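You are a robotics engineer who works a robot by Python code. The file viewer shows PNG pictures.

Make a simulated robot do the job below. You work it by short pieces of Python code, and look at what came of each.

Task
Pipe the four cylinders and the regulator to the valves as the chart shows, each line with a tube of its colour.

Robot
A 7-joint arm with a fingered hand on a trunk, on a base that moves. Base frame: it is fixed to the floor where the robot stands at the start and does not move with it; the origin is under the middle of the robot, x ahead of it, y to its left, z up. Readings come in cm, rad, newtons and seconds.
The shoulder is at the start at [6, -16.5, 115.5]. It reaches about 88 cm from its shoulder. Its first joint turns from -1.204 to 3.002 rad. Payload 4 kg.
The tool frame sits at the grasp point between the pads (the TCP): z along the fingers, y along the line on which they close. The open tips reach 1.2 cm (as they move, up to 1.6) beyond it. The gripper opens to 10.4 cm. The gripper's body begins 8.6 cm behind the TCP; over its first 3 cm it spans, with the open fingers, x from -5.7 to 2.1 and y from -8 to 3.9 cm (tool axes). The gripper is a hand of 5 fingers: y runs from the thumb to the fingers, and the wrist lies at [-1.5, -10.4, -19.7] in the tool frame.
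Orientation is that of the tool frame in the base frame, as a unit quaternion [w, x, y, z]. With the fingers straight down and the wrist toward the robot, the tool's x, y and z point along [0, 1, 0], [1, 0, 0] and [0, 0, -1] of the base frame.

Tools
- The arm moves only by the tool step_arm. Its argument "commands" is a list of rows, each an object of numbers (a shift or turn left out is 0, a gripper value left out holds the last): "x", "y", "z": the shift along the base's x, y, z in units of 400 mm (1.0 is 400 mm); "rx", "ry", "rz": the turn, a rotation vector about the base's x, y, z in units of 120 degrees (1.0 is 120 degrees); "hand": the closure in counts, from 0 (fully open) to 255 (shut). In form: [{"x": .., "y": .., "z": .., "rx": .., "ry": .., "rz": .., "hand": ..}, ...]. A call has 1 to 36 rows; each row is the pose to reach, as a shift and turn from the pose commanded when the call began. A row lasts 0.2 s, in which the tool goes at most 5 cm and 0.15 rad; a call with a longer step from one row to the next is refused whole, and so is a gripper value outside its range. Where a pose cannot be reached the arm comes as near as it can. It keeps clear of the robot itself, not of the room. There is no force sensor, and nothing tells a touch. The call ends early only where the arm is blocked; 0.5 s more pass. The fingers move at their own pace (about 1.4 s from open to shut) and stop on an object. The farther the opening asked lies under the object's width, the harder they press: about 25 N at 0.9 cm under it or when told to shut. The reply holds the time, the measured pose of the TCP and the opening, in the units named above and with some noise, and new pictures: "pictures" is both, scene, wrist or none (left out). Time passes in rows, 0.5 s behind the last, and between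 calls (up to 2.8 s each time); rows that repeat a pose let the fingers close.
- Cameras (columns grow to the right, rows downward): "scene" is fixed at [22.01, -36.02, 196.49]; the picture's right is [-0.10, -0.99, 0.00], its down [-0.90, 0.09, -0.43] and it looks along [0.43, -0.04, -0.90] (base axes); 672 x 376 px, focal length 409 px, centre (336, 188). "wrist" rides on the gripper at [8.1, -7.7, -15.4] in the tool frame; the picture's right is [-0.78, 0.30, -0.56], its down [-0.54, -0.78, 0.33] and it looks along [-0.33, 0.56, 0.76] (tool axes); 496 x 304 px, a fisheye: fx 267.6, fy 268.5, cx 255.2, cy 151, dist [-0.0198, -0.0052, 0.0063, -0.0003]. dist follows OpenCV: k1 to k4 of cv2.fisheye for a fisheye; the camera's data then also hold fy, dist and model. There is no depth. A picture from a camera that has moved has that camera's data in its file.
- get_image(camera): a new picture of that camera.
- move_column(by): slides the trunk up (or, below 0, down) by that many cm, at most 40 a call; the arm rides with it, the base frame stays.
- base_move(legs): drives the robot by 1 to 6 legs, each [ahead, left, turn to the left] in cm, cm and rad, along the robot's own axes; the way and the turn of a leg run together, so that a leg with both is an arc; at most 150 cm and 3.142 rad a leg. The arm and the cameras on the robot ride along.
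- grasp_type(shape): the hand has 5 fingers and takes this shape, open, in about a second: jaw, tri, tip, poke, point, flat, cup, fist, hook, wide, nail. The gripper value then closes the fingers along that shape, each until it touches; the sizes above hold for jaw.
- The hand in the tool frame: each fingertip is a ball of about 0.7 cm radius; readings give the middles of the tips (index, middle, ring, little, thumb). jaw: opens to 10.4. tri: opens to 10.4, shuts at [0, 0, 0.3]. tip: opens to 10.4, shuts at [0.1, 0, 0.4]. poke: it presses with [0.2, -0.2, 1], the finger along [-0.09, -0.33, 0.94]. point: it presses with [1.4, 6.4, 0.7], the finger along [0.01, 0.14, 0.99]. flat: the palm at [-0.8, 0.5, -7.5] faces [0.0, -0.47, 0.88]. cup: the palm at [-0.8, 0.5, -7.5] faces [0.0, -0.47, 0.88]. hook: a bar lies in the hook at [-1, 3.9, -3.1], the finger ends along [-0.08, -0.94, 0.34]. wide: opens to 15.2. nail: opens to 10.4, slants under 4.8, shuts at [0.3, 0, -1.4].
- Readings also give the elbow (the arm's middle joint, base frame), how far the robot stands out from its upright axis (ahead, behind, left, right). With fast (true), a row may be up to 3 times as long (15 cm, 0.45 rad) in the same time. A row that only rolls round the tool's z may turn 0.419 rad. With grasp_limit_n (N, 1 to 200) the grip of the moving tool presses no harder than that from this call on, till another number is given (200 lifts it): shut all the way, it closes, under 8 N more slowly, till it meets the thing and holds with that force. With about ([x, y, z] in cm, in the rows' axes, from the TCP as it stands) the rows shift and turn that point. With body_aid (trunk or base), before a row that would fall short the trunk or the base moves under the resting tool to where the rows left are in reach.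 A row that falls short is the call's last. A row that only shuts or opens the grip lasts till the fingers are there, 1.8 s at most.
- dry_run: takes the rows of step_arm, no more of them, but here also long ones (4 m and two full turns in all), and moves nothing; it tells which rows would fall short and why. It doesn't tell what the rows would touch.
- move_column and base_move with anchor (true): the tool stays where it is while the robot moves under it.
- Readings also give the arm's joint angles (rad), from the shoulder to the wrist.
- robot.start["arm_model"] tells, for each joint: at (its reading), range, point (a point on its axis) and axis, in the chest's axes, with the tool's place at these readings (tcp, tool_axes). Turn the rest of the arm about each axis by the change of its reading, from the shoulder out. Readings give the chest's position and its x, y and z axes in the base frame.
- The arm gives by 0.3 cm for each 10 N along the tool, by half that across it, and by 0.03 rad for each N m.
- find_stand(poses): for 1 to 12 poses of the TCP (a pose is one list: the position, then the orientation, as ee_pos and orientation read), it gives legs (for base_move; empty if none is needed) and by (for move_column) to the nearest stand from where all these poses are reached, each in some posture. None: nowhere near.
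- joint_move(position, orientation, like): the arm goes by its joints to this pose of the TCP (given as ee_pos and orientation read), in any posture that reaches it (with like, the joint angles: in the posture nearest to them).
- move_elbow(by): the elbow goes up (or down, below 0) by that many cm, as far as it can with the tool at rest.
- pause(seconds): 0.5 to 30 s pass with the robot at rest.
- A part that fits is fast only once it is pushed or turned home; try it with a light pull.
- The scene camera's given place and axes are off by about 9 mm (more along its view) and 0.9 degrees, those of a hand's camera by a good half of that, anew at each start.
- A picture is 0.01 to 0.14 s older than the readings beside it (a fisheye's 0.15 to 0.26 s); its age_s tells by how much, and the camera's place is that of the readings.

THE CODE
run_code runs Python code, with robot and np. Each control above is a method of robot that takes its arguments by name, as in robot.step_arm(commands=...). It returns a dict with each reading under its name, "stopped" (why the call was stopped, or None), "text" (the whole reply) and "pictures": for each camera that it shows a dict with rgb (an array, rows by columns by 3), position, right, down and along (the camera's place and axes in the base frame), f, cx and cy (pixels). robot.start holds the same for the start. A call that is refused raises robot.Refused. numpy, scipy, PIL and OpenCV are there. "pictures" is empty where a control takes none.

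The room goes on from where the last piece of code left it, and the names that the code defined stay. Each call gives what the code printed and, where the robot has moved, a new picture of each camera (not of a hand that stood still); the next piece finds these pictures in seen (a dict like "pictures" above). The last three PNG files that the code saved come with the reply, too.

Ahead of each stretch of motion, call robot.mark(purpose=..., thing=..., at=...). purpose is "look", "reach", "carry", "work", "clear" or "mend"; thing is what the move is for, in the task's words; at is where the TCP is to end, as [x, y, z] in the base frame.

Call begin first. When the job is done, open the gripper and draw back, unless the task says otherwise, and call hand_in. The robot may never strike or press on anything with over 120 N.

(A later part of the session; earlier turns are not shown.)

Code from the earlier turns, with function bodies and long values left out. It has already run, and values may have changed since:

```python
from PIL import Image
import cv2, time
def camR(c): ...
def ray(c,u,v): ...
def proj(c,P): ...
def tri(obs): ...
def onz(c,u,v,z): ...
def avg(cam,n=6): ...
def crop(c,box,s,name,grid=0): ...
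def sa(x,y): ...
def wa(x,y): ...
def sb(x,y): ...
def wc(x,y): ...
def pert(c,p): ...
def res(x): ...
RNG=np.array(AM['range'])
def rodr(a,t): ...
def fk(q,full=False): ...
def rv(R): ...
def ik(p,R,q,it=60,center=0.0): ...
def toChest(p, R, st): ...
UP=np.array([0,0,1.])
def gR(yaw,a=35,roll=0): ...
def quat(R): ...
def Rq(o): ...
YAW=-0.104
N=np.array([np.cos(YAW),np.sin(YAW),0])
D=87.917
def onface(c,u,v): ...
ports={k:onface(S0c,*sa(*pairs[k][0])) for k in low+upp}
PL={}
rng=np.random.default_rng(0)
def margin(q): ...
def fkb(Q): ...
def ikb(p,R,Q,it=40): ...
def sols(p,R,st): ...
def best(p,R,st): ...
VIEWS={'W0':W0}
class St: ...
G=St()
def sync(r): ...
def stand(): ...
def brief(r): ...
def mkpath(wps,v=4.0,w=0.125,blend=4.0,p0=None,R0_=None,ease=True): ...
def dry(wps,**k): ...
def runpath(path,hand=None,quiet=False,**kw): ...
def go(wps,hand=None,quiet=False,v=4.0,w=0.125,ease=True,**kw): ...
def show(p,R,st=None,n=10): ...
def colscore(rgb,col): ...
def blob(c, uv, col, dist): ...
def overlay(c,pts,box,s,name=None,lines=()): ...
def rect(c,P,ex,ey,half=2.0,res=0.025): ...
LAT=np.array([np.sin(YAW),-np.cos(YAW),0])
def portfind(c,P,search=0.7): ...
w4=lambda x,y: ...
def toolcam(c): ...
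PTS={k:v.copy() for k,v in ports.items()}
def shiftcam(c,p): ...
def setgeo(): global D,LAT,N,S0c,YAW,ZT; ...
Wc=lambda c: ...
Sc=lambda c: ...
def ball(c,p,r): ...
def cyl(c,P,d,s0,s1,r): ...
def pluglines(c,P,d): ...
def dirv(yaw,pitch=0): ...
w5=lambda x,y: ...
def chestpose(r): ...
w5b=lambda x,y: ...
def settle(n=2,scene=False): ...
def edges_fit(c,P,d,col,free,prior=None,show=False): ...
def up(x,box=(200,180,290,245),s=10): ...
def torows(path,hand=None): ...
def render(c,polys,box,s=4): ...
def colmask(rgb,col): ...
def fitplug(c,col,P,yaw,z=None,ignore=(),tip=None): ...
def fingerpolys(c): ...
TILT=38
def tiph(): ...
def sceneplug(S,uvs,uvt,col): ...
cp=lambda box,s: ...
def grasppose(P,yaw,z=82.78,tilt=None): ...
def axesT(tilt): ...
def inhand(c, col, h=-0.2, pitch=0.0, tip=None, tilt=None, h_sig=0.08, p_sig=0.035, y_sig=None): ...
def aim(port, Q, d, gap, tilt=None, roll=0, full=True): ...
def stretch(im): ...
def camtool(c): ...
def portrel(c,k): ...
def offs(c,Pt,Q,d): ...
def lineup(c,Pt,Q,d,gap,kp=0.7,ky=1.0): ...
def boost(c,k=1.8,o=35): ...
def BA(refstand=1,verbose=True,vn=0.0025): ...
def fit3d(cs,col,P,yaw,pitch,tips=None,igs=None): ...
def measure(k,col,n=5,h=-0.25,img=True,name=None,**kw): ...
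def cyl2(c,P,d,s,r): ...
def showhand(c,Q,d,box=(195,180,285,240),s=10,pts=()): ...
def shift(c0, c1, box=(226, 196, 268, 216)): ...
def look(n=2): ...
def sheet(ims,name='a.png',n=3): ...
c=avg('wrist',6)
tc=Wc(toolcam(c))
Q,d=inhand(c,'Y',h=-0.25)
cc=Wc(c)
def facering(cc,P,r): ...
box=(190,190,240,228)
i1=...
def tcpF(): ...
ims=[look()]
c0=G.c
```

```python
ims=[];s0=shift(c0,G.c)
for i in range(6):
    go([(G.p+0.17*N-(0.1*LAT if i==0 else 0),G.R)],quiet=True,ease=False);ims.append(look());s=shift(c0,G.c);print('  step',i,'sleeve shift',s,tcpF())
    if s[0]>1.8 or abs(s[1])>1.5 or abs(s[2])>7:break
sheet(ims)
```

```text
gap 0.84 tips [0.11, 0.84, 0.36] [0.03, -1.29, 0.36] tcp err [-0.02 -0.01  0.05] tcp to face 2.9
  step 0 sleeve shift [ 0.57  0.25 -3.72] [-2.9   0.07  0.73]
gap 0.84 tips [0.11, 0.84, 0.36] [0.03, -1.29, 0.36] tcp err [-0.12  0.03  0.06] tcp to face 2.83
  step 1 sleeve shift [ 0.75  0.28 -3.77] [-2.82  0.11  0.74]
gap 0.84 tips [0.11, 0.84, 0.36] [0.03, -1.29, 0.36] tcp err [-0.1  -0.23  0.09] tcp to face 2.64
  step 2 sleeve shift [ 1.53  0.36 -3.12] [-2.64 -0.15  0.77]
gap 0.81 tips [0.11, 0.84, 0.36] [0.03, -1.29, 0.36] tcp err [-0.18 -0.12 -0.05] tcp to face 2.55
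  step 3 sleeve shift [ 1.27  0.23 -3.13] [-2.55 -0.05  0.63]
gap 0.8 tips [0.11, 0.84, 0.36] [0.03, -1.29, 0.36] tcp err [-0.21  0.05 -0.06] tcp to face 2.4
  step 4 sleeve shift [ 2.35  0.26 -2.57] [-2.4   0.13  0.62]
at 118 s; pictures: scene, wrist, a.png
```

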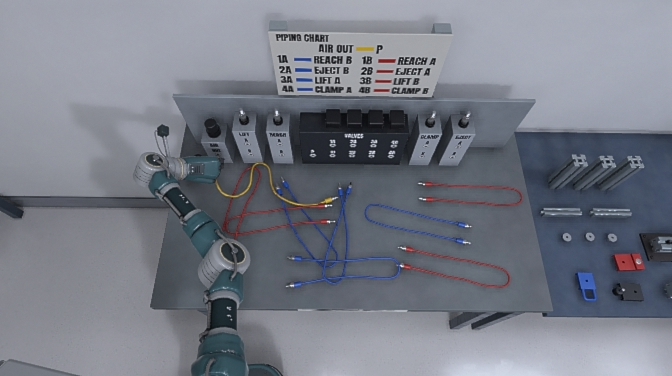

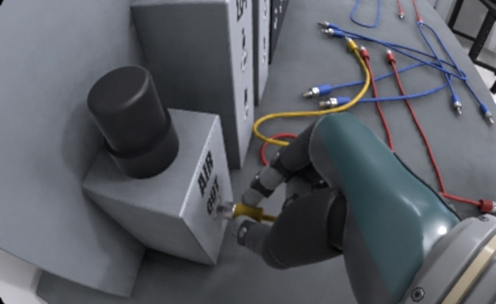

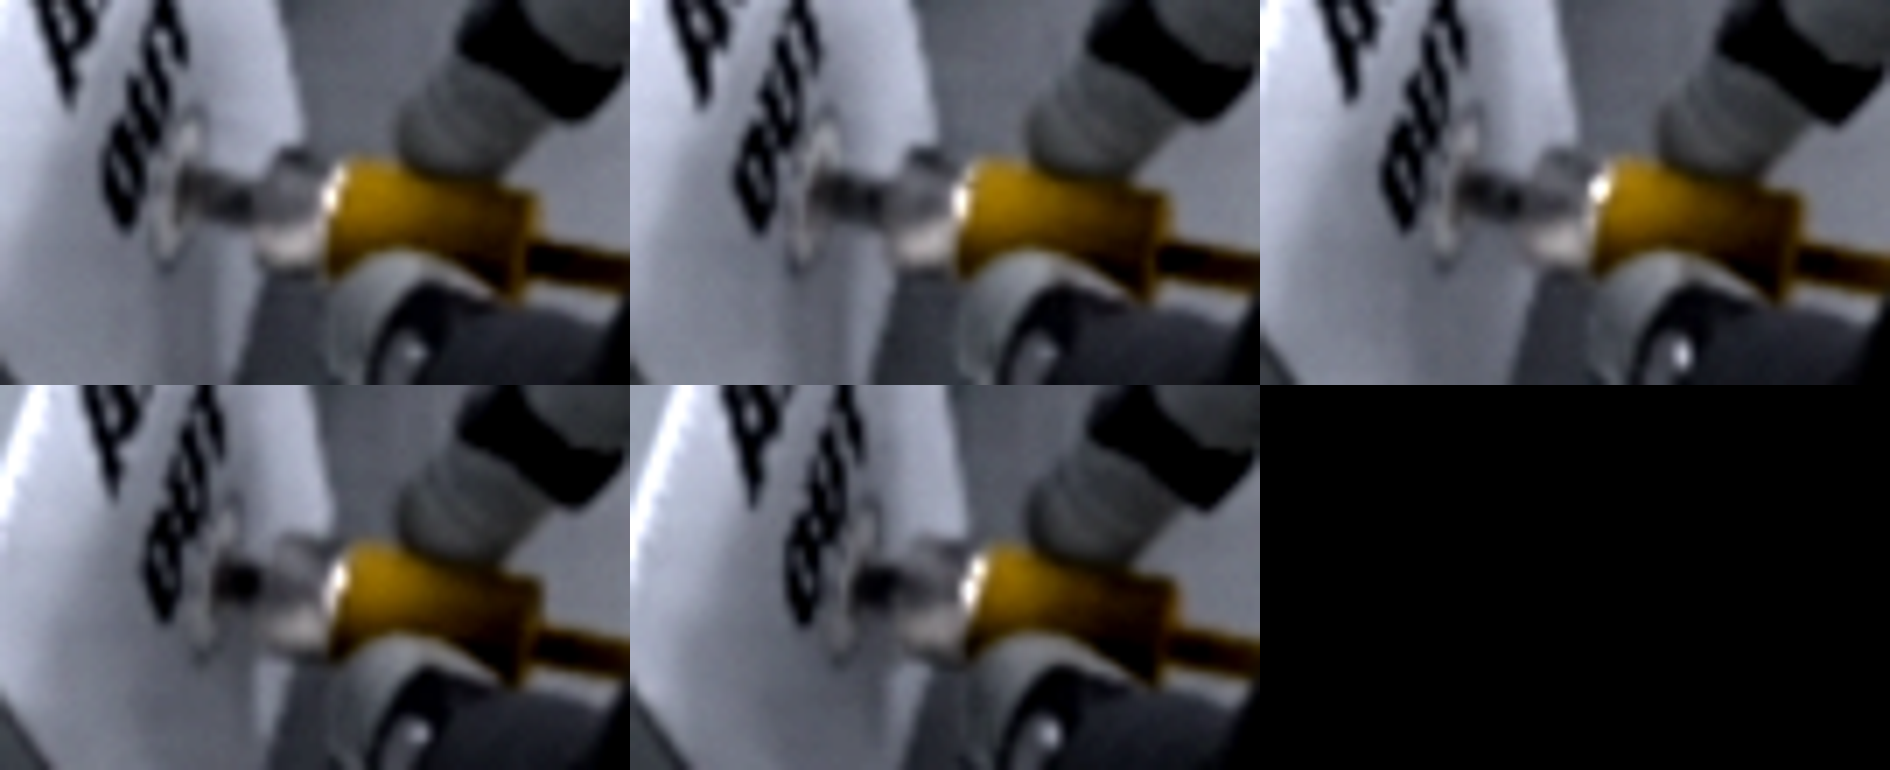

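```python
ims=[]
G.r=robot.step_arm(commands=torows([(G.p,G.R)]*2,[255]*2),grasp_limit_n=16)
ims.append(look());print(shift(c0,G.c),tcpF())
for i in range(4):
    go([(G.p+0.25*N,G.R)],quiet=True,ease=False);ims.append(look());s=shift(c0,G.c);print('  step',i,'sleeve shift',s,tcpF())
    if s[0]>5 or abs(s[1])>2 or abs(s[2])>8:break
sheet(ims)
```

```text
gap 0.52 tips [0.19, 0.38, 0.28] [0.18, -0.69, 0.19] tcp err [-0.05 -0.02  0.2 ] tcp to face 2.25
[-12.15   0.57 -56.01] [-2.24  0.05  0.88]
gap 0.51 tips [0.2, 0.48, 0.33] [0.01, -0.77, 0.13] tcp err [-0.2  -0.03  0.29] tcp to face 2.15
  step 0 sleeve shift [-11.45  -0.21 -60.01] [-2.14  0.04  0.97]
at 122 s; pictures: scene, wrist, a.png
```

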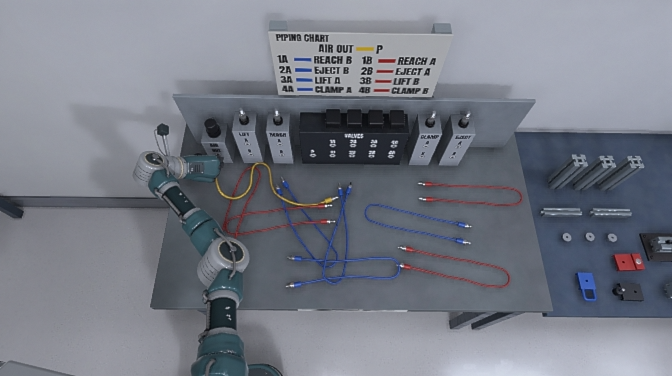

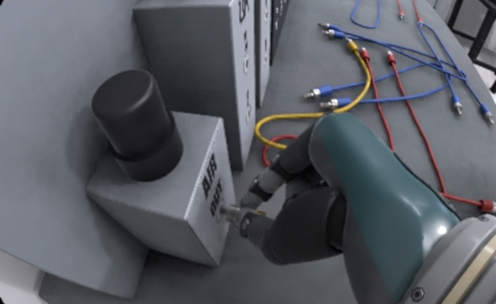

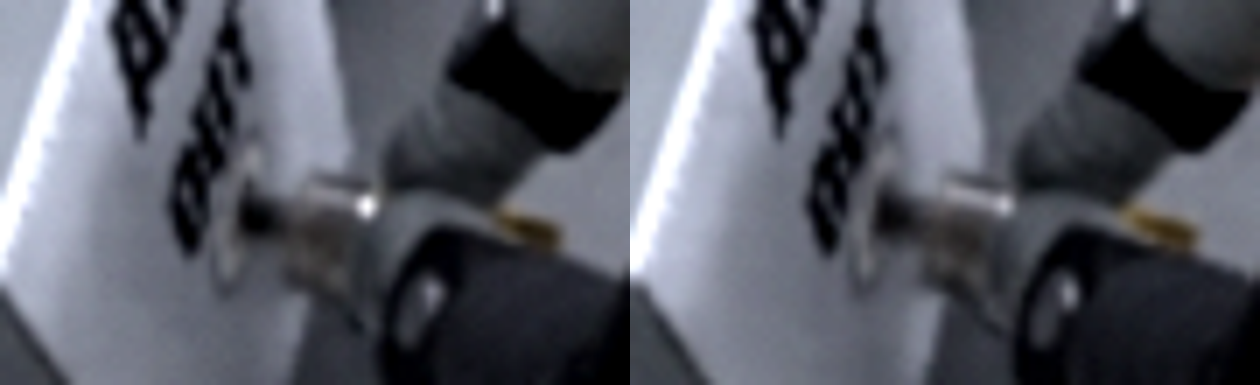

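```python
robot.mark(purpose="mend",thing="yellow plug half in AIR OUT, grip it lower",at=(G.p-[0,0,0.8]).tolist())
G.r=robot.step_arm(commands=torows([(G.p,G.R)],[192]),grasp_limit_n=8)
im=look(4);print(tcpF())
c=G.c;Image.fromarray(np.array(crop(boost(c),(190,165,300,255),10,None))).save('a.png')
```

```text
gap 2.65 tips [0.07, 2.14, 0.48] [-0.09, -2.14, 0.32] tcp err [ 0.1  -0.02  0.03] tcp to face 1.85
[-1.84  0.05  0.71]
at 124 s; pictures: scene, wrist, a.png
```

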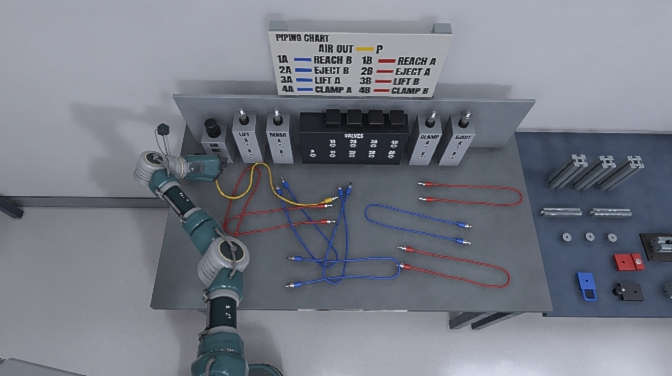

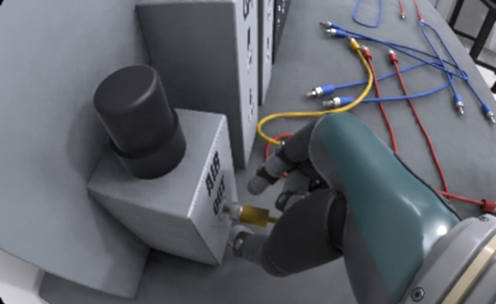

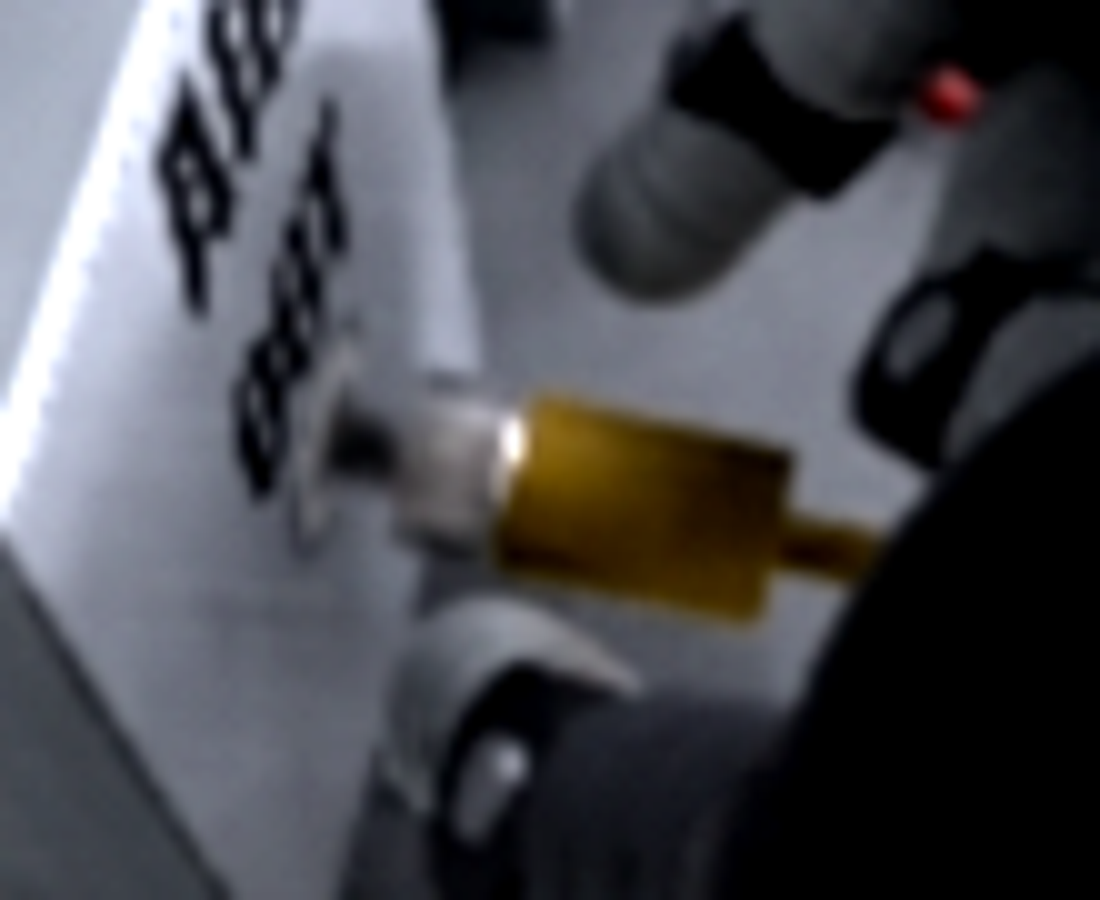

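```python
def toF(v): return ports[G.k]+v[0]*N+v[1]*LAT+v[2]*UP
go([(toF([-2.65,0.1,0.08]),gR(YAW,TILT))],v=0.5,w=0.05,quiet=True,ease=False)
ims=[look()];print(tcpF())
G.r=robot.step_arm(commands=torows([(G.p,G.R)]*2,[255]*2),grasp_limit_n=14)
ims.append(look());c0=G.c;print(tcpF());Q,d=inhand(c0,'Y',h=-0.25)
robot.mark(purpose="work",thing="yellow tube end into AIR OUT",at=toF([-1.8,0.1,0.1]).tolist())
for i in range(4):
    go([(G.p+0.28*N,G.R)],quiet=True,ease=False);ims.append(look());s=shift(c0,G.c);print('  step',i,'sleeve shift',s,tcpF())
    if s[0]>4 or abs(s[1])>2 or abs(s[2])>8:break
sheet(ims)
```

```text
gap 2.63 tips [0.0, 2.02, 0.32] [-0.09, -2.14, 0.32] tcp err [-0.07  0.05 -0.1 ] tcp to face 2.72
[-2.72  0.15 -0.02]
gap 1.05 tips [0.11, 0.83, 0.38] [-0.01, -1.34, 0.23] tcp err [-0.04  0.04 -0.12] tcp to face 2.69
[-2.69  0.14 -0.04]
in hand fwd,right,up [ 0.4  -0.21 -0.29] yaw,pitch deg [1.27 1.72] cost 4.6
gap 1.08 tips [0.09, 1.07, 0.32] [-0.16, -1.3, 0.14] tcp err [-0.14 -0.01  0.01] tcp to face 2.52
  step 0 sleeve shift [ 1.53 -0.02 -0.93] [-2.51  0.09  0.09]
gap 1.0 tips [0.09, 1.07, 0.32] [-0.16, -1.3, 0.14] tcp err [-0.22  0.02  0.04] tcp to face 2.31
  step 1 sleeve shift [ 2.69 -0.4  -1.74] [-2.31  0.12  0.12]
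gap 1.11 tips [0.09, 1.07, 0.32] [-0.16, -1.3, 0.14] tcp err [-0.37 -0.   -0.02] tcp to face 2.19
  step 2 sleeve shift [ 2.95 -0.65 -1.87] [-2.18  0.1   0.06]
gap 1.04 tips [0.09, 1.07, 0.32] [-0.16, -1.3, 0.14] tcp err [-0.29 -0.1  -0.  ] tcp to face 1.82
  step 3 sleeve shift [ 2.98 -0.59 -0.69] [-1.82  0.    0.08]
at 134 s; pictures: scene, wrist, a.png
```

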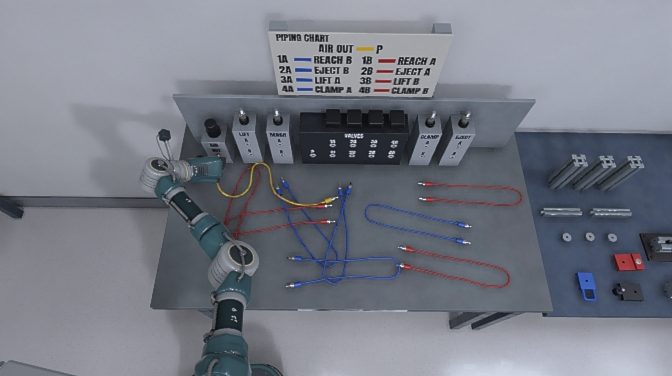

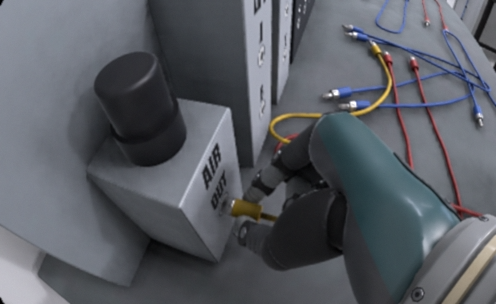

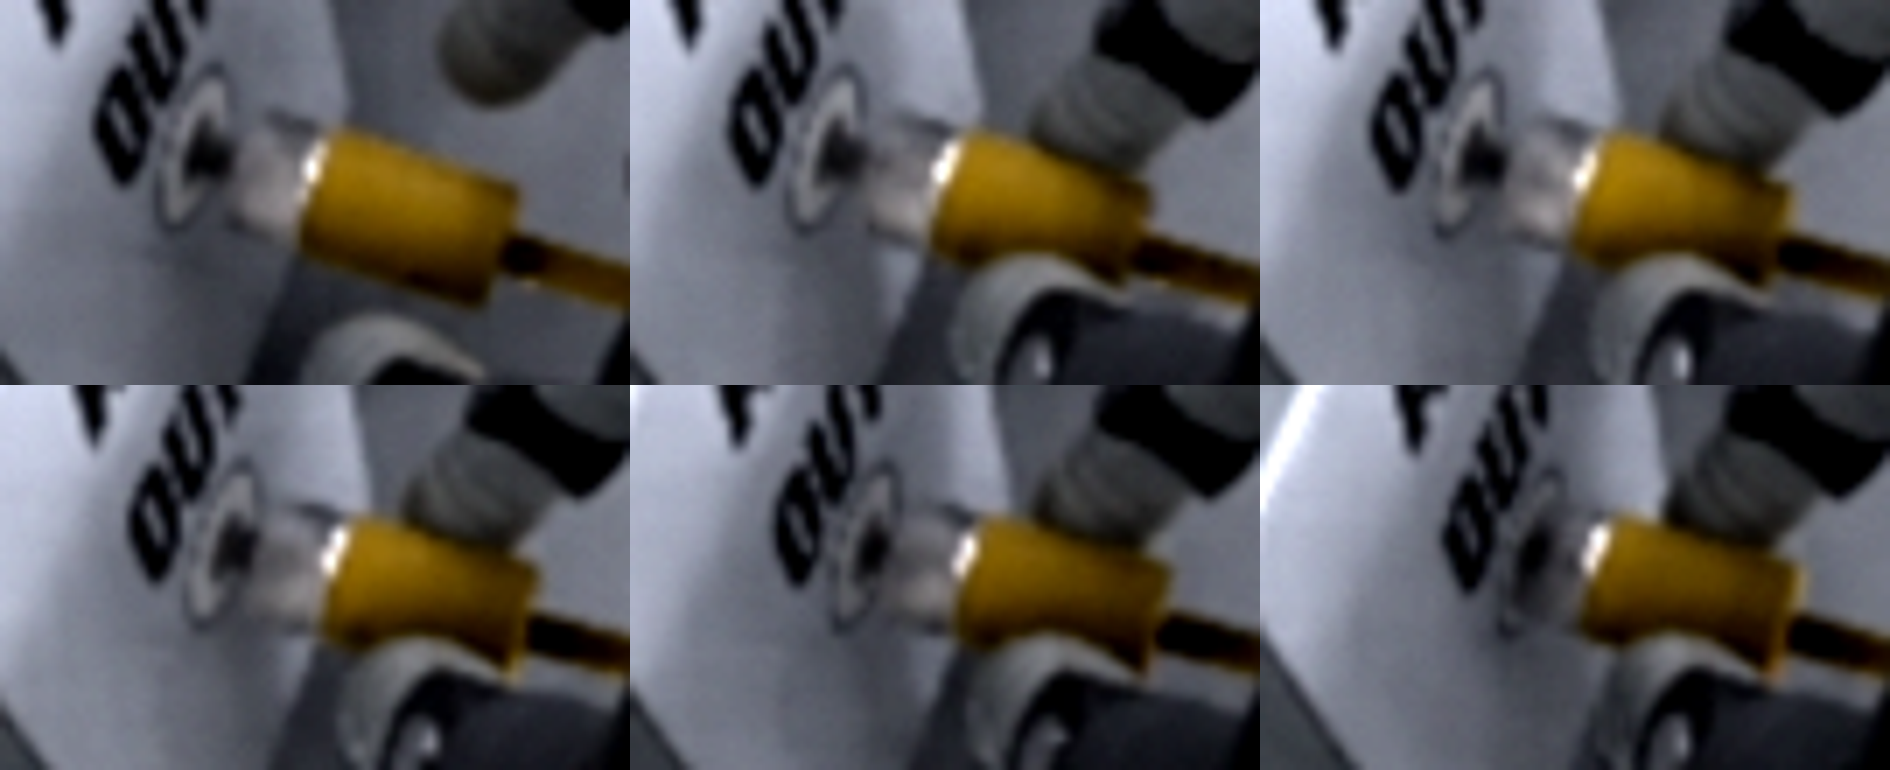

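```python
def depth(c):
    Q,d=inhand(c,G.col,h=-0.25);P=np.array(G.r['ee_pos'])+Rq(G.r['orientation'])@Q;print('   sleeve middle to face',round(D-P@N,2))
ims=[]
go([(G.p+0.2*N,G.R)],quiet=True,ease=False);ims.append(look());print(shift(c0,G.c),tcpF());depth(G.c)
go([(G.p-0.5*N,G.R)],quiet=True,ease=False);ims.append(look());print(shift(c0,G.c),tcpF());depth(G.c)
go([(G.p-0.35*N,G.R)],quiet=True,ease=False);ims.append(look());print(shift(c0,G.c),tcpF());depth(G.c)
sheet(ims)
```

```text
gap 1.0 tips [0.09, 1.07, 0.32] [0.02, -1.17, 0.27] tcp err [-0.43 -0.07  0.08] tcp to face 1.77
[ 3.77 -0.73  0.1 ] [-1.76  0.03  0.16]
in hand fwd,right,up [ 0.15 -0.14 -0.28] yaw,pitch deg [-1.18  1.55] cost 2.9
   sleeve middle to face 1.63
gap 0.99 tips [0.09, 1.07, 0.32] [0.09, -1.28, 0.24] tcp err [-0.17 -0.06  0.08] tcp to face 2.01
[ 1.68 -1.28 -0.38] [-2.    0.04  0.16]
in hand fwd,right,up [ 0.3  -0.13 -0.27] yaw,pitch deg [-1.76  1.38] cost 4.0
   sleeve middle to face 1.71
gap 0.97 tips [0.09, 1.07, 0.32] [0.18, -1.28, 0.37] tcp err [ 0.18 -0.08  0.06] tcp to face 2.0
[-0.11 -1.32 -0.05] [-2.    0.02  0.14]
in hand fwd,right,up [ 0.43 -0.16 -0.29] yaw,pitch deg [-1.14  1.85] cost 7.0
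   sleeve middle to face 1.57
at 138 s; pictures: scene, wrist, a.png
```

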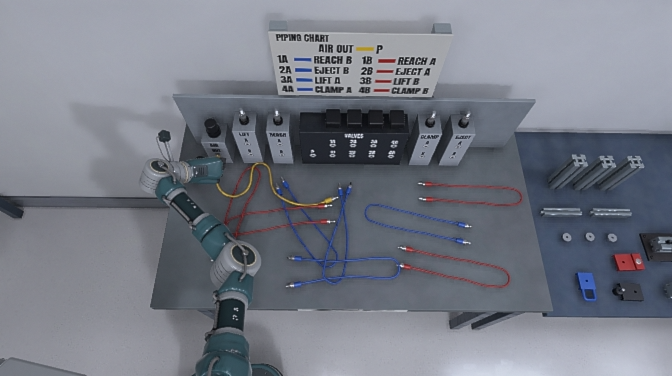

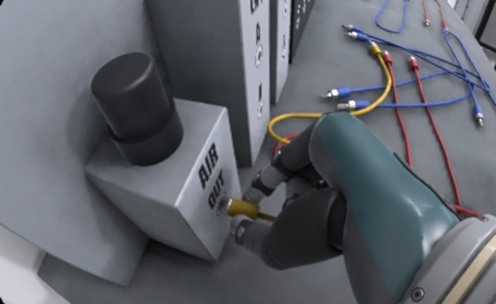

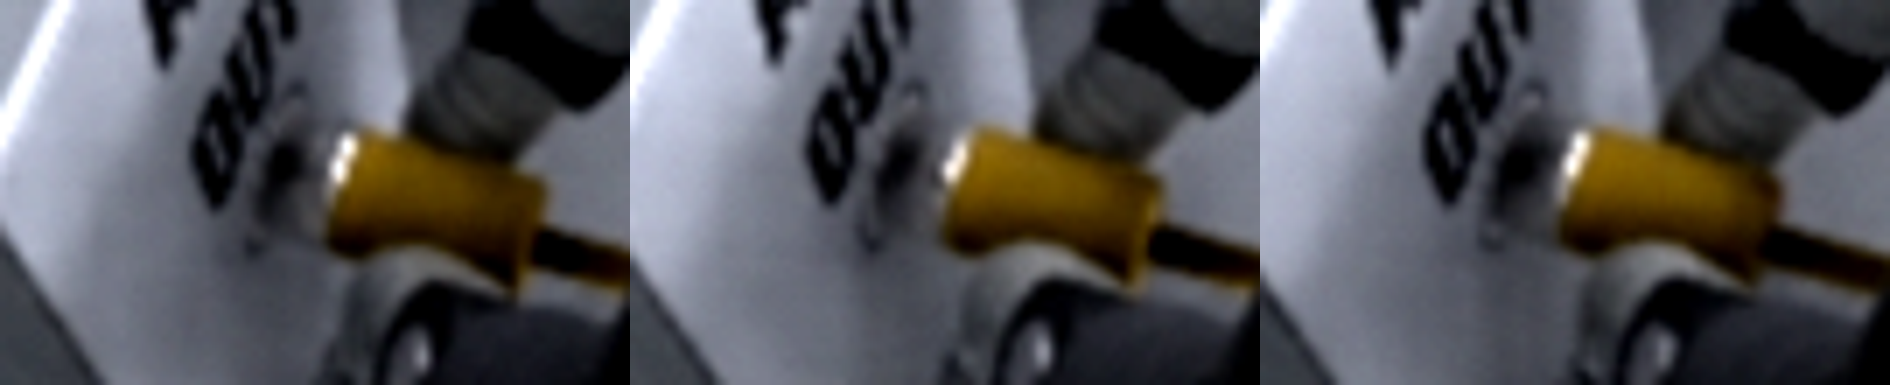

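```python
VIEWS['Wseat']=avg('wrist',5);SEAT=dict(r=G.r,F=tcpF())
robot.mark(purpose="clear",thing="yellow tube end seated in AIR OUT",at=(G.p-7*N+[0,-6,6]).tolist())
G.r=robot.step_arm(commands=torows([(G.p+0.15*N,G.R),(G.p+0.15*N,G.R)],[255,182]));G.p=G.p+0.15*N
wp=[(G.p-0.8*N+[0,0,3],G.R,1.5),(G.p-8*N+[0,-8,8],gR(YAW-0.1,TILT))]
go(wp)
c=VIEWS['W30']=settle(3);crop(c,(0,0,496,304),3,'a.png');S6=avg('scene',4);crop(S6,(170,130,380,300),6,'b.png')
```

```text
t 142.0 pos [77.7, -14.48, 95.65] gap 2.9 stopped None q [0.801, 0.033, -0.469, 1.511, -0.586, -2.019, 2.019] base [11.66, 1.06, -0.003] chestz 115.56
  err [ 0.04  0.1  -0.04] 0.006
at 142 s; pictures: scene, wrist, a.png, b.png
```

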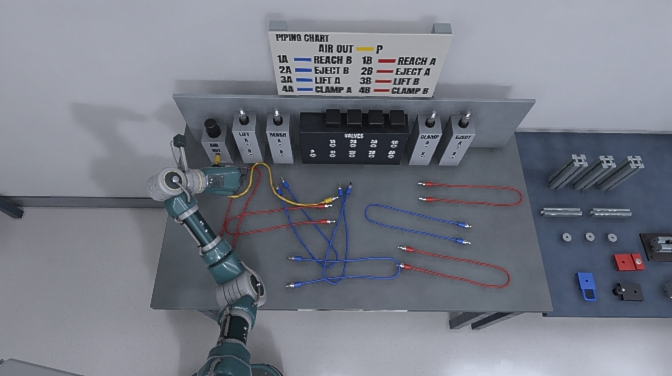

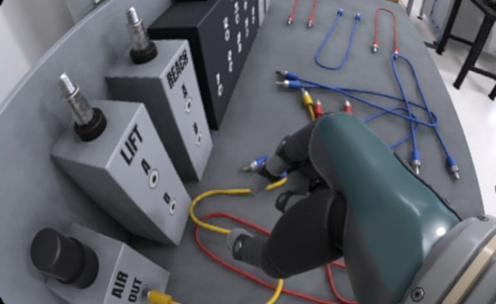

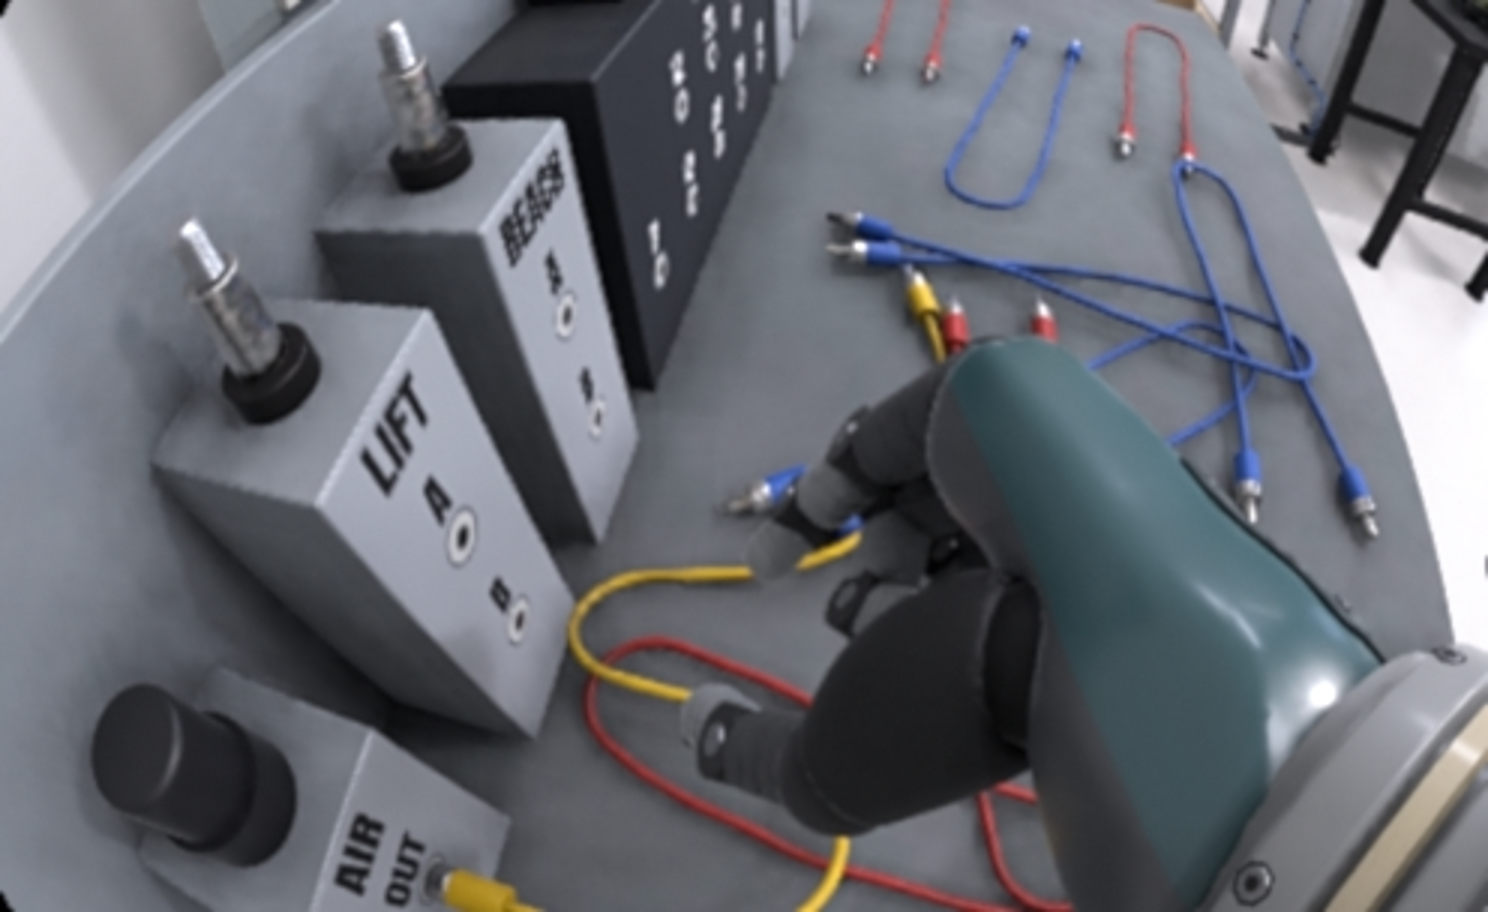

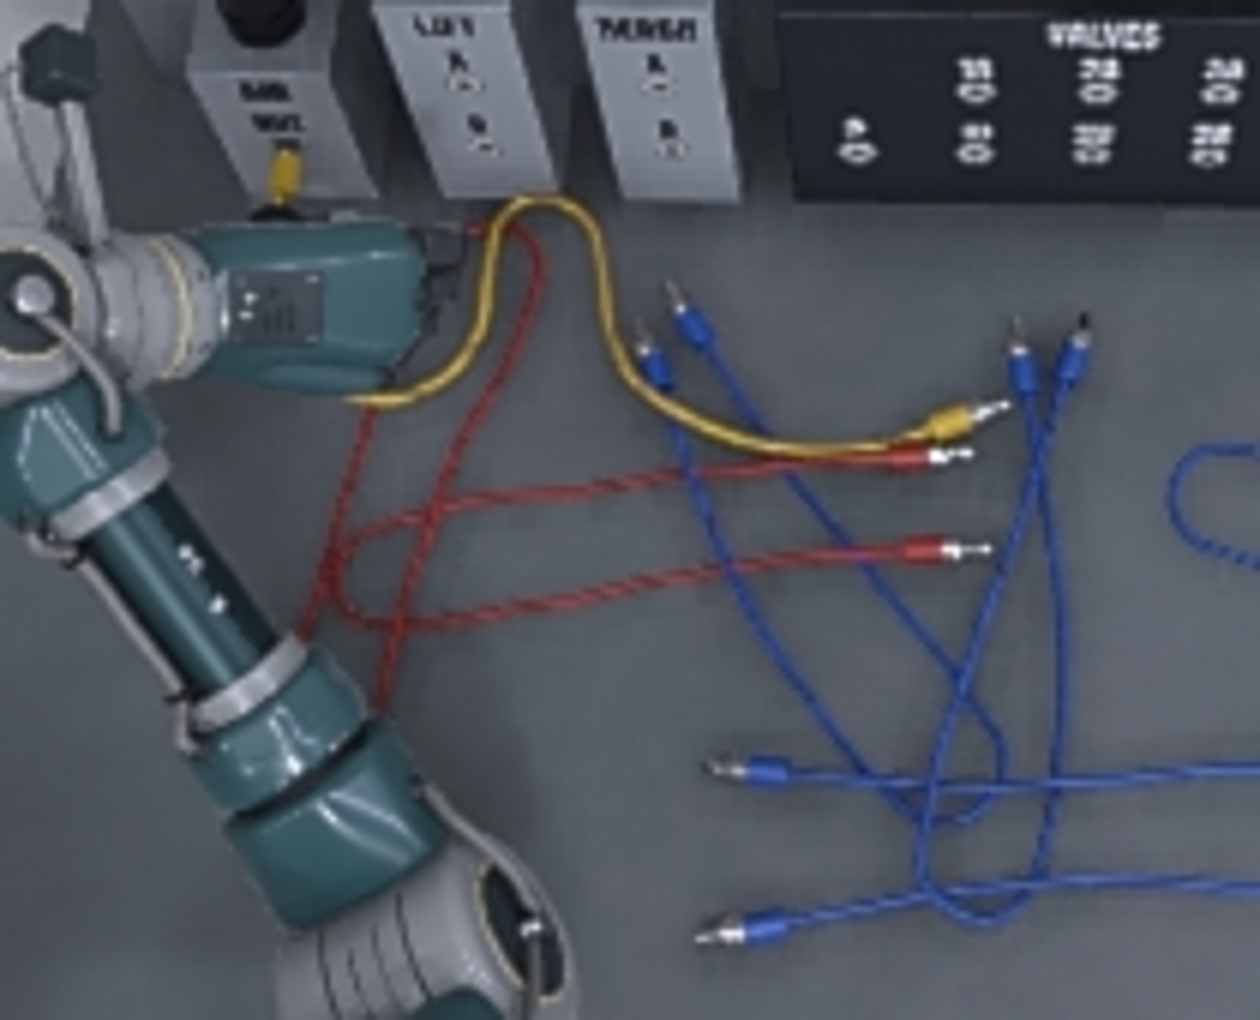

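```python
q=cp((170,130),6)
PLG={}
def reg(S,q,name,a,b):
    PLG[name]=sceneplug(S,q(*a),q(*b),name[0]);print(name,PLG[name][0],round(np.degrees(PLG[name][1])))
reg(S6,q,'Y1',(950,421),(1010,403));reg(S6,q,'R2a',(908,457),(972,453));reg(S6,q,'R2b',(922,550),(990,549));reg(S6,q,'B1a',(658,372),(640,322));reg(S6,q,'B1b',(692,325),(668,283))
SEEDS=rng.uniform(RNG[:,0]*.8,RNG[:,1]*.8,(36,7));SEEDS[:,5]=-np.abs(SEEDS[:,5]);SEEDS[:,0]=np.abs(SEEDS[:,0])*.7
def bestF(p,R,st,neg=True):
    Q_,pts=sols(p,R,st)
    if neg and len(Q_):Q_=Q_[Q_[:,5]<0.05]
    if not len(Q_):return -1,None
    lo=Q_-RNG[:,0];lo[:,3]-=0.25
    m=np.minimum(lo,RNG[:,1]-Q_).min(1);return float(m.max()),Q_[m.argmax()]
def standF(ahead,right,hd,cz):
    p=ahead*N+right*LAT;return (p[0],p[1],YAW+np.radians(hd),cz)
print('now',stand(),np.array(stand()[:2])@N[:2],np.array(stand()[:2])@LAT[:2])
T={'R2b':grasppose(*PLG['R2b']),'R2a':grasppose(*PLG['R2a']),'Y1':grasppose(*PLG['Y1']),'B1a':grasppose(*PLG['B1a']),'1B':(ports['1B']-2*N,gR(YAW,TILT)),'P':(ports['P']-2*N,gR(YAW,TILT)),'RB':(ports['RB']-2*N,gR(YAW,TILT)),'RA':(ports['RA']-2*N,gR(YAW,TILT))}
t0=time.time()
for hd,ah in [(0,17),(-30,13),(30,13),(80,16)]:
  for rt in (-15,-2,12,25):
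    for cz in (108,122):
        st=standF(ah,rt,hd,cz);m=bestF(*T['R2a'],st)[0]
        if m>0: print(hd,ah,rt,cz,{k:round(bestF(*v,st)[0],2) for k,v in T.items()})
print(time.time()-t0)
```

```text
Y1 [ 71.33 -39.7   82.85] -74
R2a [ 69.72 -37.58  82.85] -91
R2b [ 64.71 -37.8   82.85] -94
B1a [ 75.7  -25.27  82.85] 17
B1b [ 77.74 -27.3   82.85] 26
now (11.66, 1.06, -0.003, 115.56) 11.49902257938934 -2.202652882025244
0 17 -15 108 {'R2b': 0.07, 'R2a': 0.16, 'Y1': 0.19, 'B1a': 0.61, '1B': 0.76, 'P': 0.65, 'RB': 0.45, 'RA': 0.37}
0 17 -15 122 {'R2b': 0.3, 'R2a': 0.02, 'Y1': 0.4, 'B1a': 0.83, '1B': 0.86, 'P': 0.77, 'RB': 0.61, 'RA': 0.56}
0 17 -2 108 {'R2b': 0.02, 'R2a': 0.03, 'Y1': 0.1, 'B1a': 0.48, '1B': 0.5, 'P': 0.38, 'RB': 0.24, 'RA': 0.19}
0 17 -2 122 {'R2b': 0.2, 'R2a': 0.18, 'Y1': 0.26, 'B1a': 0.67, '1B': 0.65, 'P': 0.57, 'RB': 0.49, 'RA': 0.4}
0 17 12 122 {'R2b': 0.12, 'R2a': 0.08, 'Y1': 0.19, 'B1a': 0.47, '1B': 0.5, 'P': 0.42, 'RB': 0.33, 'RA': 0.24}
30 13 -15 108 {'R2b': 0.42, 'R2a': 0.34, 'Y1': 0.66, 'B1a': 0.54, '1B': 0.8, 'P': 0.67, 'RB': 0.45, 'RA': 0.51}
30 13 -15 122 {'R2b': 0.29, 'R2a': 0.24, 'Y1': 0.51, 'B1a': 0.78, '1B': 0.9, 'P': 0.82, 'RB': 0.65, 'RA': 0.63}
30 13 -2 108 {'R2b': 0.16, 'R2a': 0.02, 'Y1': 0.12, 'B1a': 0.42, '1B': 0.5, 'P': 0.43, 'RB': 0.3, 'RA': 0.23}
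30 13 -2 122 {'R2b': 0.17, 'R2a': 0.19, 'Y1': 0.37, 'B1a': 0.65, '1B': 0.69, 'P': 0.6, 'RB': 0.39, 'RA': 0.41}
30 13 12 122 {'R2b': 0.28, 'R2a': 0.22, 'Y1': 0.26, 'B1a': 0.46, '1B': 0.41, 'P': 0.34, 'RB': 0.28, 'RA': 0.33}
30 13 25 108 {'R2b': 0.09, 'R2a': 0.06, 'Y1': 0.0, 'B1a': 0.13, '1B': 0.12, 'P': 0.06, 'RB': 0.03, 'RA': -1}
30 13 25 122 {'R2b': 0.18, 'R2a': 0.09, 'Y1': 0.2, 'B1a': 0.29, '1B': 0.29, 'P': 0.28, 'RB': 0.38, 'RA': 0.23}
80 16 -15 122 {'R2b': 0.23, 'R2a': 0.19, 'Y1': 0.31, 'B1a': 0.65, '1B': 0.45, 'P': 0.59, 'RB': 0.8, 'RA': 0.66}
80 16 -2 108 {'R2b': 0.21, 'R2a': 0.28, 'Y1': 0.17, 'B1a': 0.36, '1B': 0.84, 'P': 0.77, 'RB': 0.61, 'RA': 0.6}
80 16 -2 122 {'R2b': 0.35, 'R2a': 0.37, 'Y1': 0.37, 'B1a': 0.6, '1B': 0.78, 'P': 0.76, 'RB': 0.62, 'RA': 0.69}
80 16 12 108 {'R2b': 0.4, 'R2a': 0.46, 'Y1': 0.41, 'B1a': 0.19, '1B': 0.63, 'P': 0.57, 'RB': 0.54, 'RA': 0.52}
80 16 12 122 {'R2b': 0.55, 'R2a': 0.51, 'Y1': 0.47, 'B1a': 0.45, '1B': 0.62, 'P': 0.6, 'RB': 0.62, 'RA': 0.61}
80 16 25 108 {'R2b': 0.45, 'R2a': 0.48, 'Y1': 0.5, 'B1a': 0.23, '1B': 0.54, 'P': 0.55, 'RB': 0.58, 'RA': 0.59}
80 16 25 122 {'R2b': 0.64, 'R2a': 0.55, 'Y1': 0.64, 'B1a': 0.48, '1B': 0.66, 'P': 0.63, 'RB': 0.55, 'RA': 0.57}
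12.951122522354126
at 142 s; pictures: none, as the robot has not moved
```

```python
SEEDS=rng.uniform(RNG[:,0]*.8,RNG[:,1]*.8,(70,7));SEEDS[:,5]=-np.abs(SEEDS[:,5]);SEEDS[:,0]=np.abs(SEEDS[:,0])*.7;SEEDS[:,1]=np.abs(SEEDS[:,1])*.6
pp_=lambda k:(ports[k]-2*N,gR(YAW,TILT))
gp_=lambda k:grasppose(*(PLG[k] if k in PLG else (PTS[k],PL[k][1])))
TL={**{k:gp_(k) for k in ['R2b','R2a','Y1','B1a','R1a','B3b']},**{k:pp_(k) for k in ['LA','RB','P','3B']}}
TR={**{k:gp_(k) for k in ['R3b','R4b','B2a','B4a','B4b']},**{k:pp_(k) for k in ['2A','4B','EB','EA']}}
def score(T,st):
    out={}
    for k,v in T.items():
        out[k]=round(bestF(*v,st)[0],2)
        if out[k]<0.1:return -1,out
    return min(out.values()),out
t0=time.time()
for T,rts in((TL,(-14,-6,2,10)),(TR,(20,30,40,50))):
    res=[]
    for hd,ah in [(0,17),(20,13.5),(40,12.5),(65,13.5),(90,17)]:
        for rt in rts:
            for cz in (113,123):
                m,o=score(T,standF(ah,rt+(10 if hd>50 else 0),hd,cz));res.append((m,hd,ah,rt+(10 if hd>50 else 0),cz,o))
    for r_ in sorted(res,key=lambda t:-t[0])[:7]:print(r_)
    print(time.time()-t0)
```

```text
(0.41, 40, 12.5, -14, 113, {'R2b': 0.56, 'R2a': 0.48, 'Y1': 0.76, 'B1a': 0.6, 'R1a': 0.41, 'B3b': 0.47, 'LA': 0.41, 'RB': 0.61, 'P': 0.81, '3B': 0.6})
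(0.39, 65, 13.5, 12, 123, {'R2b': 0.6, 'R2a': 0.39, 'Y1': 0.51, 'B1a': 0.52, 'R1a': 0.56, 'B3b': 0.39, 'LA': 0.46, 'RB': 0.55, 'P': 0.64, '3B': 0.83})
(0.29, 40, 12.5, -6, 113, {'R2b': 0.51, 'R2a': 0.45, 'Y1': 0.69, 'B1a': 0.45, 'R1a': 0.54, 'B3b': 0.54, 'LA': 0.29, 'RB': 0.49, 'P': 0.62, '3B': 0.94})
(0.28, 40, 12.5, -6, 123, {'R2b': 0.37, 'R2a': 0.28, 'Y1': 0.55, 'B1a': 0.63, 'R1a': 0.69, 'B3b': 0.67, 'LA': 0.46, 'RB': 0.55, 'P': 0.75, '3B': 0.77})
(0.28, 65, 13.5, 12, 113, {'R2b': 0.58, 'R2a': 0.47, 'Y1': 0.65, 'B1a': 0.33, 'R1a': 0.46, 'B3b': 0.28, 'LA': 0.41, 'RB': 0.58, 'P': 0.67, '3B': 0.73})
(0.27, 40, 12.5, -14, 123, {'R2b': 0.4, 'R2a': 0.27, 'Y1': 0.56, 'B1a': 0.71, 'R1a': 0.57, 'B3b': 0.5, 'LA': 0.53, 'RB': 0.66, 'P': 0.91, '3B': 0.36})
(0.25, 65, 13.5, 20, 123, {'R2b': 0.35, 'R2a': 0.25, 'Y1': 0.41, 'B1a': 0.46, 'R1a': 0.74, 'B3b': 0.3, 'LA': 0.49, 'RB': 0.43, 'P': 0.55, '3B': 0.77})
33.73050379753113
(0.29, 65, 13.5, 40, 123, {'R3b': 0.36, 'R4b': 0.72, 'B2a': 0.29, 'B4a': 0.43, 'B4b': 0.55, '2A': 0.51, '4B': 0.6, 'EB': 0.76, 'EA': 0.85})
(0.26, 65, 13.5, 40, 113, {'R3b': 0.26, 'R4b': 0.65, 'B2a': 0.43, 'B4a': 0.44, 'B4b': 0.55, '2A': 0.44, '4B': 0.65, 'EB': 0.77, 'EA': 0.78})
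(0.25, 65, 13.5, 50, 123, {'R3b': 0.26, 'R4b': 0.83, 'B2a': 0.25, 'B4a': 0.59, 'B4b': 0.65, '2A': 0.49, '4B': 0.47, 'EB': 0.71, 'EA': 0.74})
(0.24, 40, 12.5, 30, 123, {'R3b': 0.58, 'R4b': 0.55, 'B2a': 0.32, 'B4a': 0.24, 'B4b': 0.31, '2A': 0.45, '4B': 0.51, 'EB': 0.89, 'EA': 0.85})
(0.22, 65, 13.5, 30, 123, {'R3b': 0.22, 'R4b': 0.27, 'B2a': 0.44, 'B4a': 0.26, 'B4b': 0.38, '2A': 0.62, '4B': 0.71, 'EB': 0.89, 'EA': 0.83})
(0.19, 20, 13.5, 20, 113, {'R3b': 0.48, 'R4b': 0.32, 'B2a': 0.32, 'B4a': 0.25, 'B4b': 0.38, '2A': 0.19, '4B': 0.5, 'EB': 0.86, 'EA': 0.84})
(0.19, 90, 17, 60, 123, {'R3b': 0.19, 'R4b': 0.61, 'B2a': 0.38, 'B4a': 0.25, 'B4b': 0.29, '2A': 0.6, '4B': 0.64, 'EB': 0.64, 'EA': 0.63})
55.08113670349121
at 142 s; pictures: none, as the robot has not moved
```

```python
def legto(st):
    x,y,h=G.r['robot x, y, heading'];th=st[2]-h;dv=rodr([0,0,1],-h)[:2,:2]@np.array([st[0]-x,st[1]-y])
    if abs(th)>1e-3:
        M=np.array([[np.sin(th),-(1-np.cos(th))],[1-np.cos(th),np.sin(th)]])/th;dv=np.linalg.solve(M,dv)
    return [float(dv[0]),float(dv[1]),float(th)]
pg,Rg=grasppose(*PLG['R2b'])
robot.mark(purpose="reach",thing="red tube for 1B to REACH A, first end",at=pg.tolist())
leg=legto(standF(12.5,-7,40,0));print(leg)
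r=robot.base_move(legs=[leg],anchor=True);print(r['text']);sync(r)
wp=[(np.array([69,-30,94.]),gR(np.radians(-55),TILT)),(pg+[0,0,2.2],Rg,2.5)]
r=dry(wp+[(pg,Rg)])
```

```text
[2.819957357244767, 4.09930579666538, 0.6025328058429698]
t: 149.7
ee_pos: [77.76, -12.8, 95.62]
orientation: [0.026, 0.942, -0.083, 0.323]
finger_gap: 2.9
shape: tip
fingertips: [[-0.05, 2.18, 0.41], [-0.75, -0.41, -4.83], [-2.42, -0.69, -5.49], [-3.65, -0.74, -6.17], [0.0, -2.32, 0.34]]
joint angles: [0.475, 0.311, 0.154, 1.916, -0.724, -2.019, 1.735]
elbow: [45.28, -9.19, 87.81]
trunk travel left (down, up): [-65.1, 25.9]
robot x, y, heading: [13.03, 4.66, 0.48]
stands out: [52.2, 24.0, 24.0, 48.8]
chest position: [13.36, 4.47, 115.52]
chest axes: [[0.8855, 0.4646, -0.0021], [-0.4646, 0.8855, 0.0027], [0.0031, -0.0014, 1.0]]
stopped in leg 1: the robot was blocked (the scanner: something stands in an arm's way); the commanded pose is now the measured one
14 rows: every row is in reach
fingertips at the last pose, as now bent (base frame): [[62.6, -37.7, 82.8], [65.5, -34.0, 86.4], [65.9, -32.3, 85.9], [66.1, -31.0, 85.7], [67.1, -37.9, 82.8]]
at 150 s; pictures: scene, wrist
```

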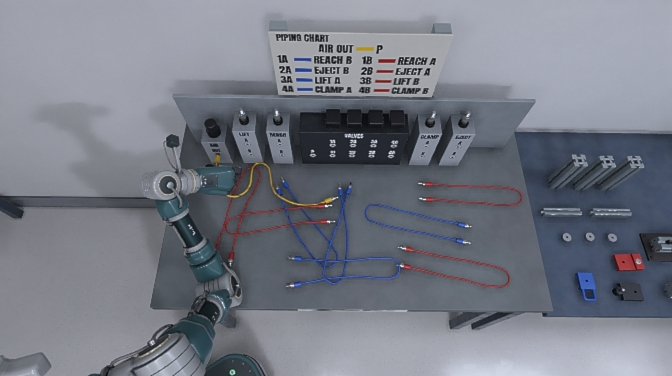

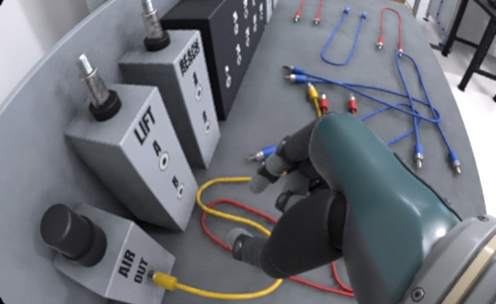

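```python
robot.mark(purpose="mend",thing="elbow clear of the bench",at=G.p.tolist())
r=robot.move_elbow(by=18);print(r['text']);G.r=r
print(r['ee_pos'],G.p)
for k in ['R2b','R2a','Y1']:print(k);show(*grasppose(*PLG[k]),n=5)
r=dry(wp+[(pg,Rg)])
```

```text
t: 151.5
ee_pos: [77.76, -12.82, 95.6]
orientation: [0.026, 0.943, -0.083, 0.322]
finger_gap: 2.9
shape: tip
fingertips: [[-0.05, 2.18, 0.41], [-0.75, -0.41, -4.83], [-2.42, -0.69, -5.49], [-3.65, -0.74, -6.17], [0.0, -2.32, 0.34]]
joint angles: [0.813, -0.372, 0.789, 1.918, -1.321, -1.319, 1.318]
elbow: [42.36, 13.91, 94.32]
out of reach, approached as far as the arm can: row 1
trunk travel left (down, up): [-65.1, 25.9]
robot x, y, heading: [13.03, 4.66, 0.48]
stands out: [52.2, 24.0, 24.0, 48.9]
chest position: [13.29, 4.54, 115.59]
chest axes: [[0.8855, 0.4646, -0.0025], [-0.4646, 0.8855, 0.0019], [0.0031, -0.0005, 1.0]]
[77.76, -12.82, 95.6] [ 77.76 -12.8   95.62]
R2b
   [ 1.38  0.21  1.91  1.24  0.73  1.31 -0.42] 0.61 elbow [ 38.02 -25.    -6.9 ]
   [ 1.13  0.17  1.59  1.24 -2.03 -1.52  2.56] 0.44 elbow [ 35.87 -23.65 -14.23]
   [ 1.71  0.42  2.37  1.24  0.05  1.16 -0.03] 0.19 elbow [ 36.36 -31.02   2.88]
   [ 1.49  1.34 -2.06  1.24 -1.62  1.89  0.66] 0.12 elbow [ 15.18 -48.77  -1.5 ]
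   [-1.14  2.21 -0.1   1.24  2.19 -1.42 -2.62] 0.01 elbow [ 25.13 -43.32   6.86]
R2a
   [ 1.37  0.28  1.92  1.01  0.67  1.4  -0.35] 0.61 elbow [ 37.25 -27.41  -6.92]
   [ 1.1   0.25  1.49  1.01 -1.96 -1.62  2.62] 0.38 elbow [ 34.92 -26.41 -14.46]
   [ 1.09  0.25  1.47  1.01  1.2   1.63 -0.52] 0.38 elbow [ 34.8  -26.44 -14.68]
   [ 1.51  1.19 -2.16  1.01 -1.58  1.84  0.51] 0.16 elbow [ 20.14 -46.92  -1.74]
   [ 1.64  0.46  2.41  1.01  0.02  1.28 -0.04] 0.16 elbow [ 35.86 -32.23   0.83]
Y1
   [ 1.02  0.18  1.42  1.18 -1.86 -1.4   2.34] 0.58 elbow [ 34.37 -24.09 -16.83]
   [ 1.07  0.17  1.48  1.18  1.22  1.36 -0.79] 0.58 elbow [ 35.02 -23.94 -15.76]
   [ 1.49  0.26  2.08  1.18  0.42  1.03 -0.45] 0.49 elbow [ 38.11 -26.59  -3.36]
   [ 1.69  0.41  2.39  1.18 -0.11  0.99 -0.16] 0.18 elbow [ 36.47 -30.88   2.43]
   [ 1.14  1.31 -1.59  1.18 -2.    1.88  0.32] 0.13 elbow [ 15.7  -48.36  -4.29]
14 rows: every row is in reach
fingertips at the last pose, as now bent (base frame): [[62.6, -37.7, 82.8], [65.5, -34.0, 86.4], [65.9, -32.3, 85.9], [66.1, -31.0, 85.7], [67.1, -37.9, 82.8]]
at 151 s; pictures: scene, wrist
```

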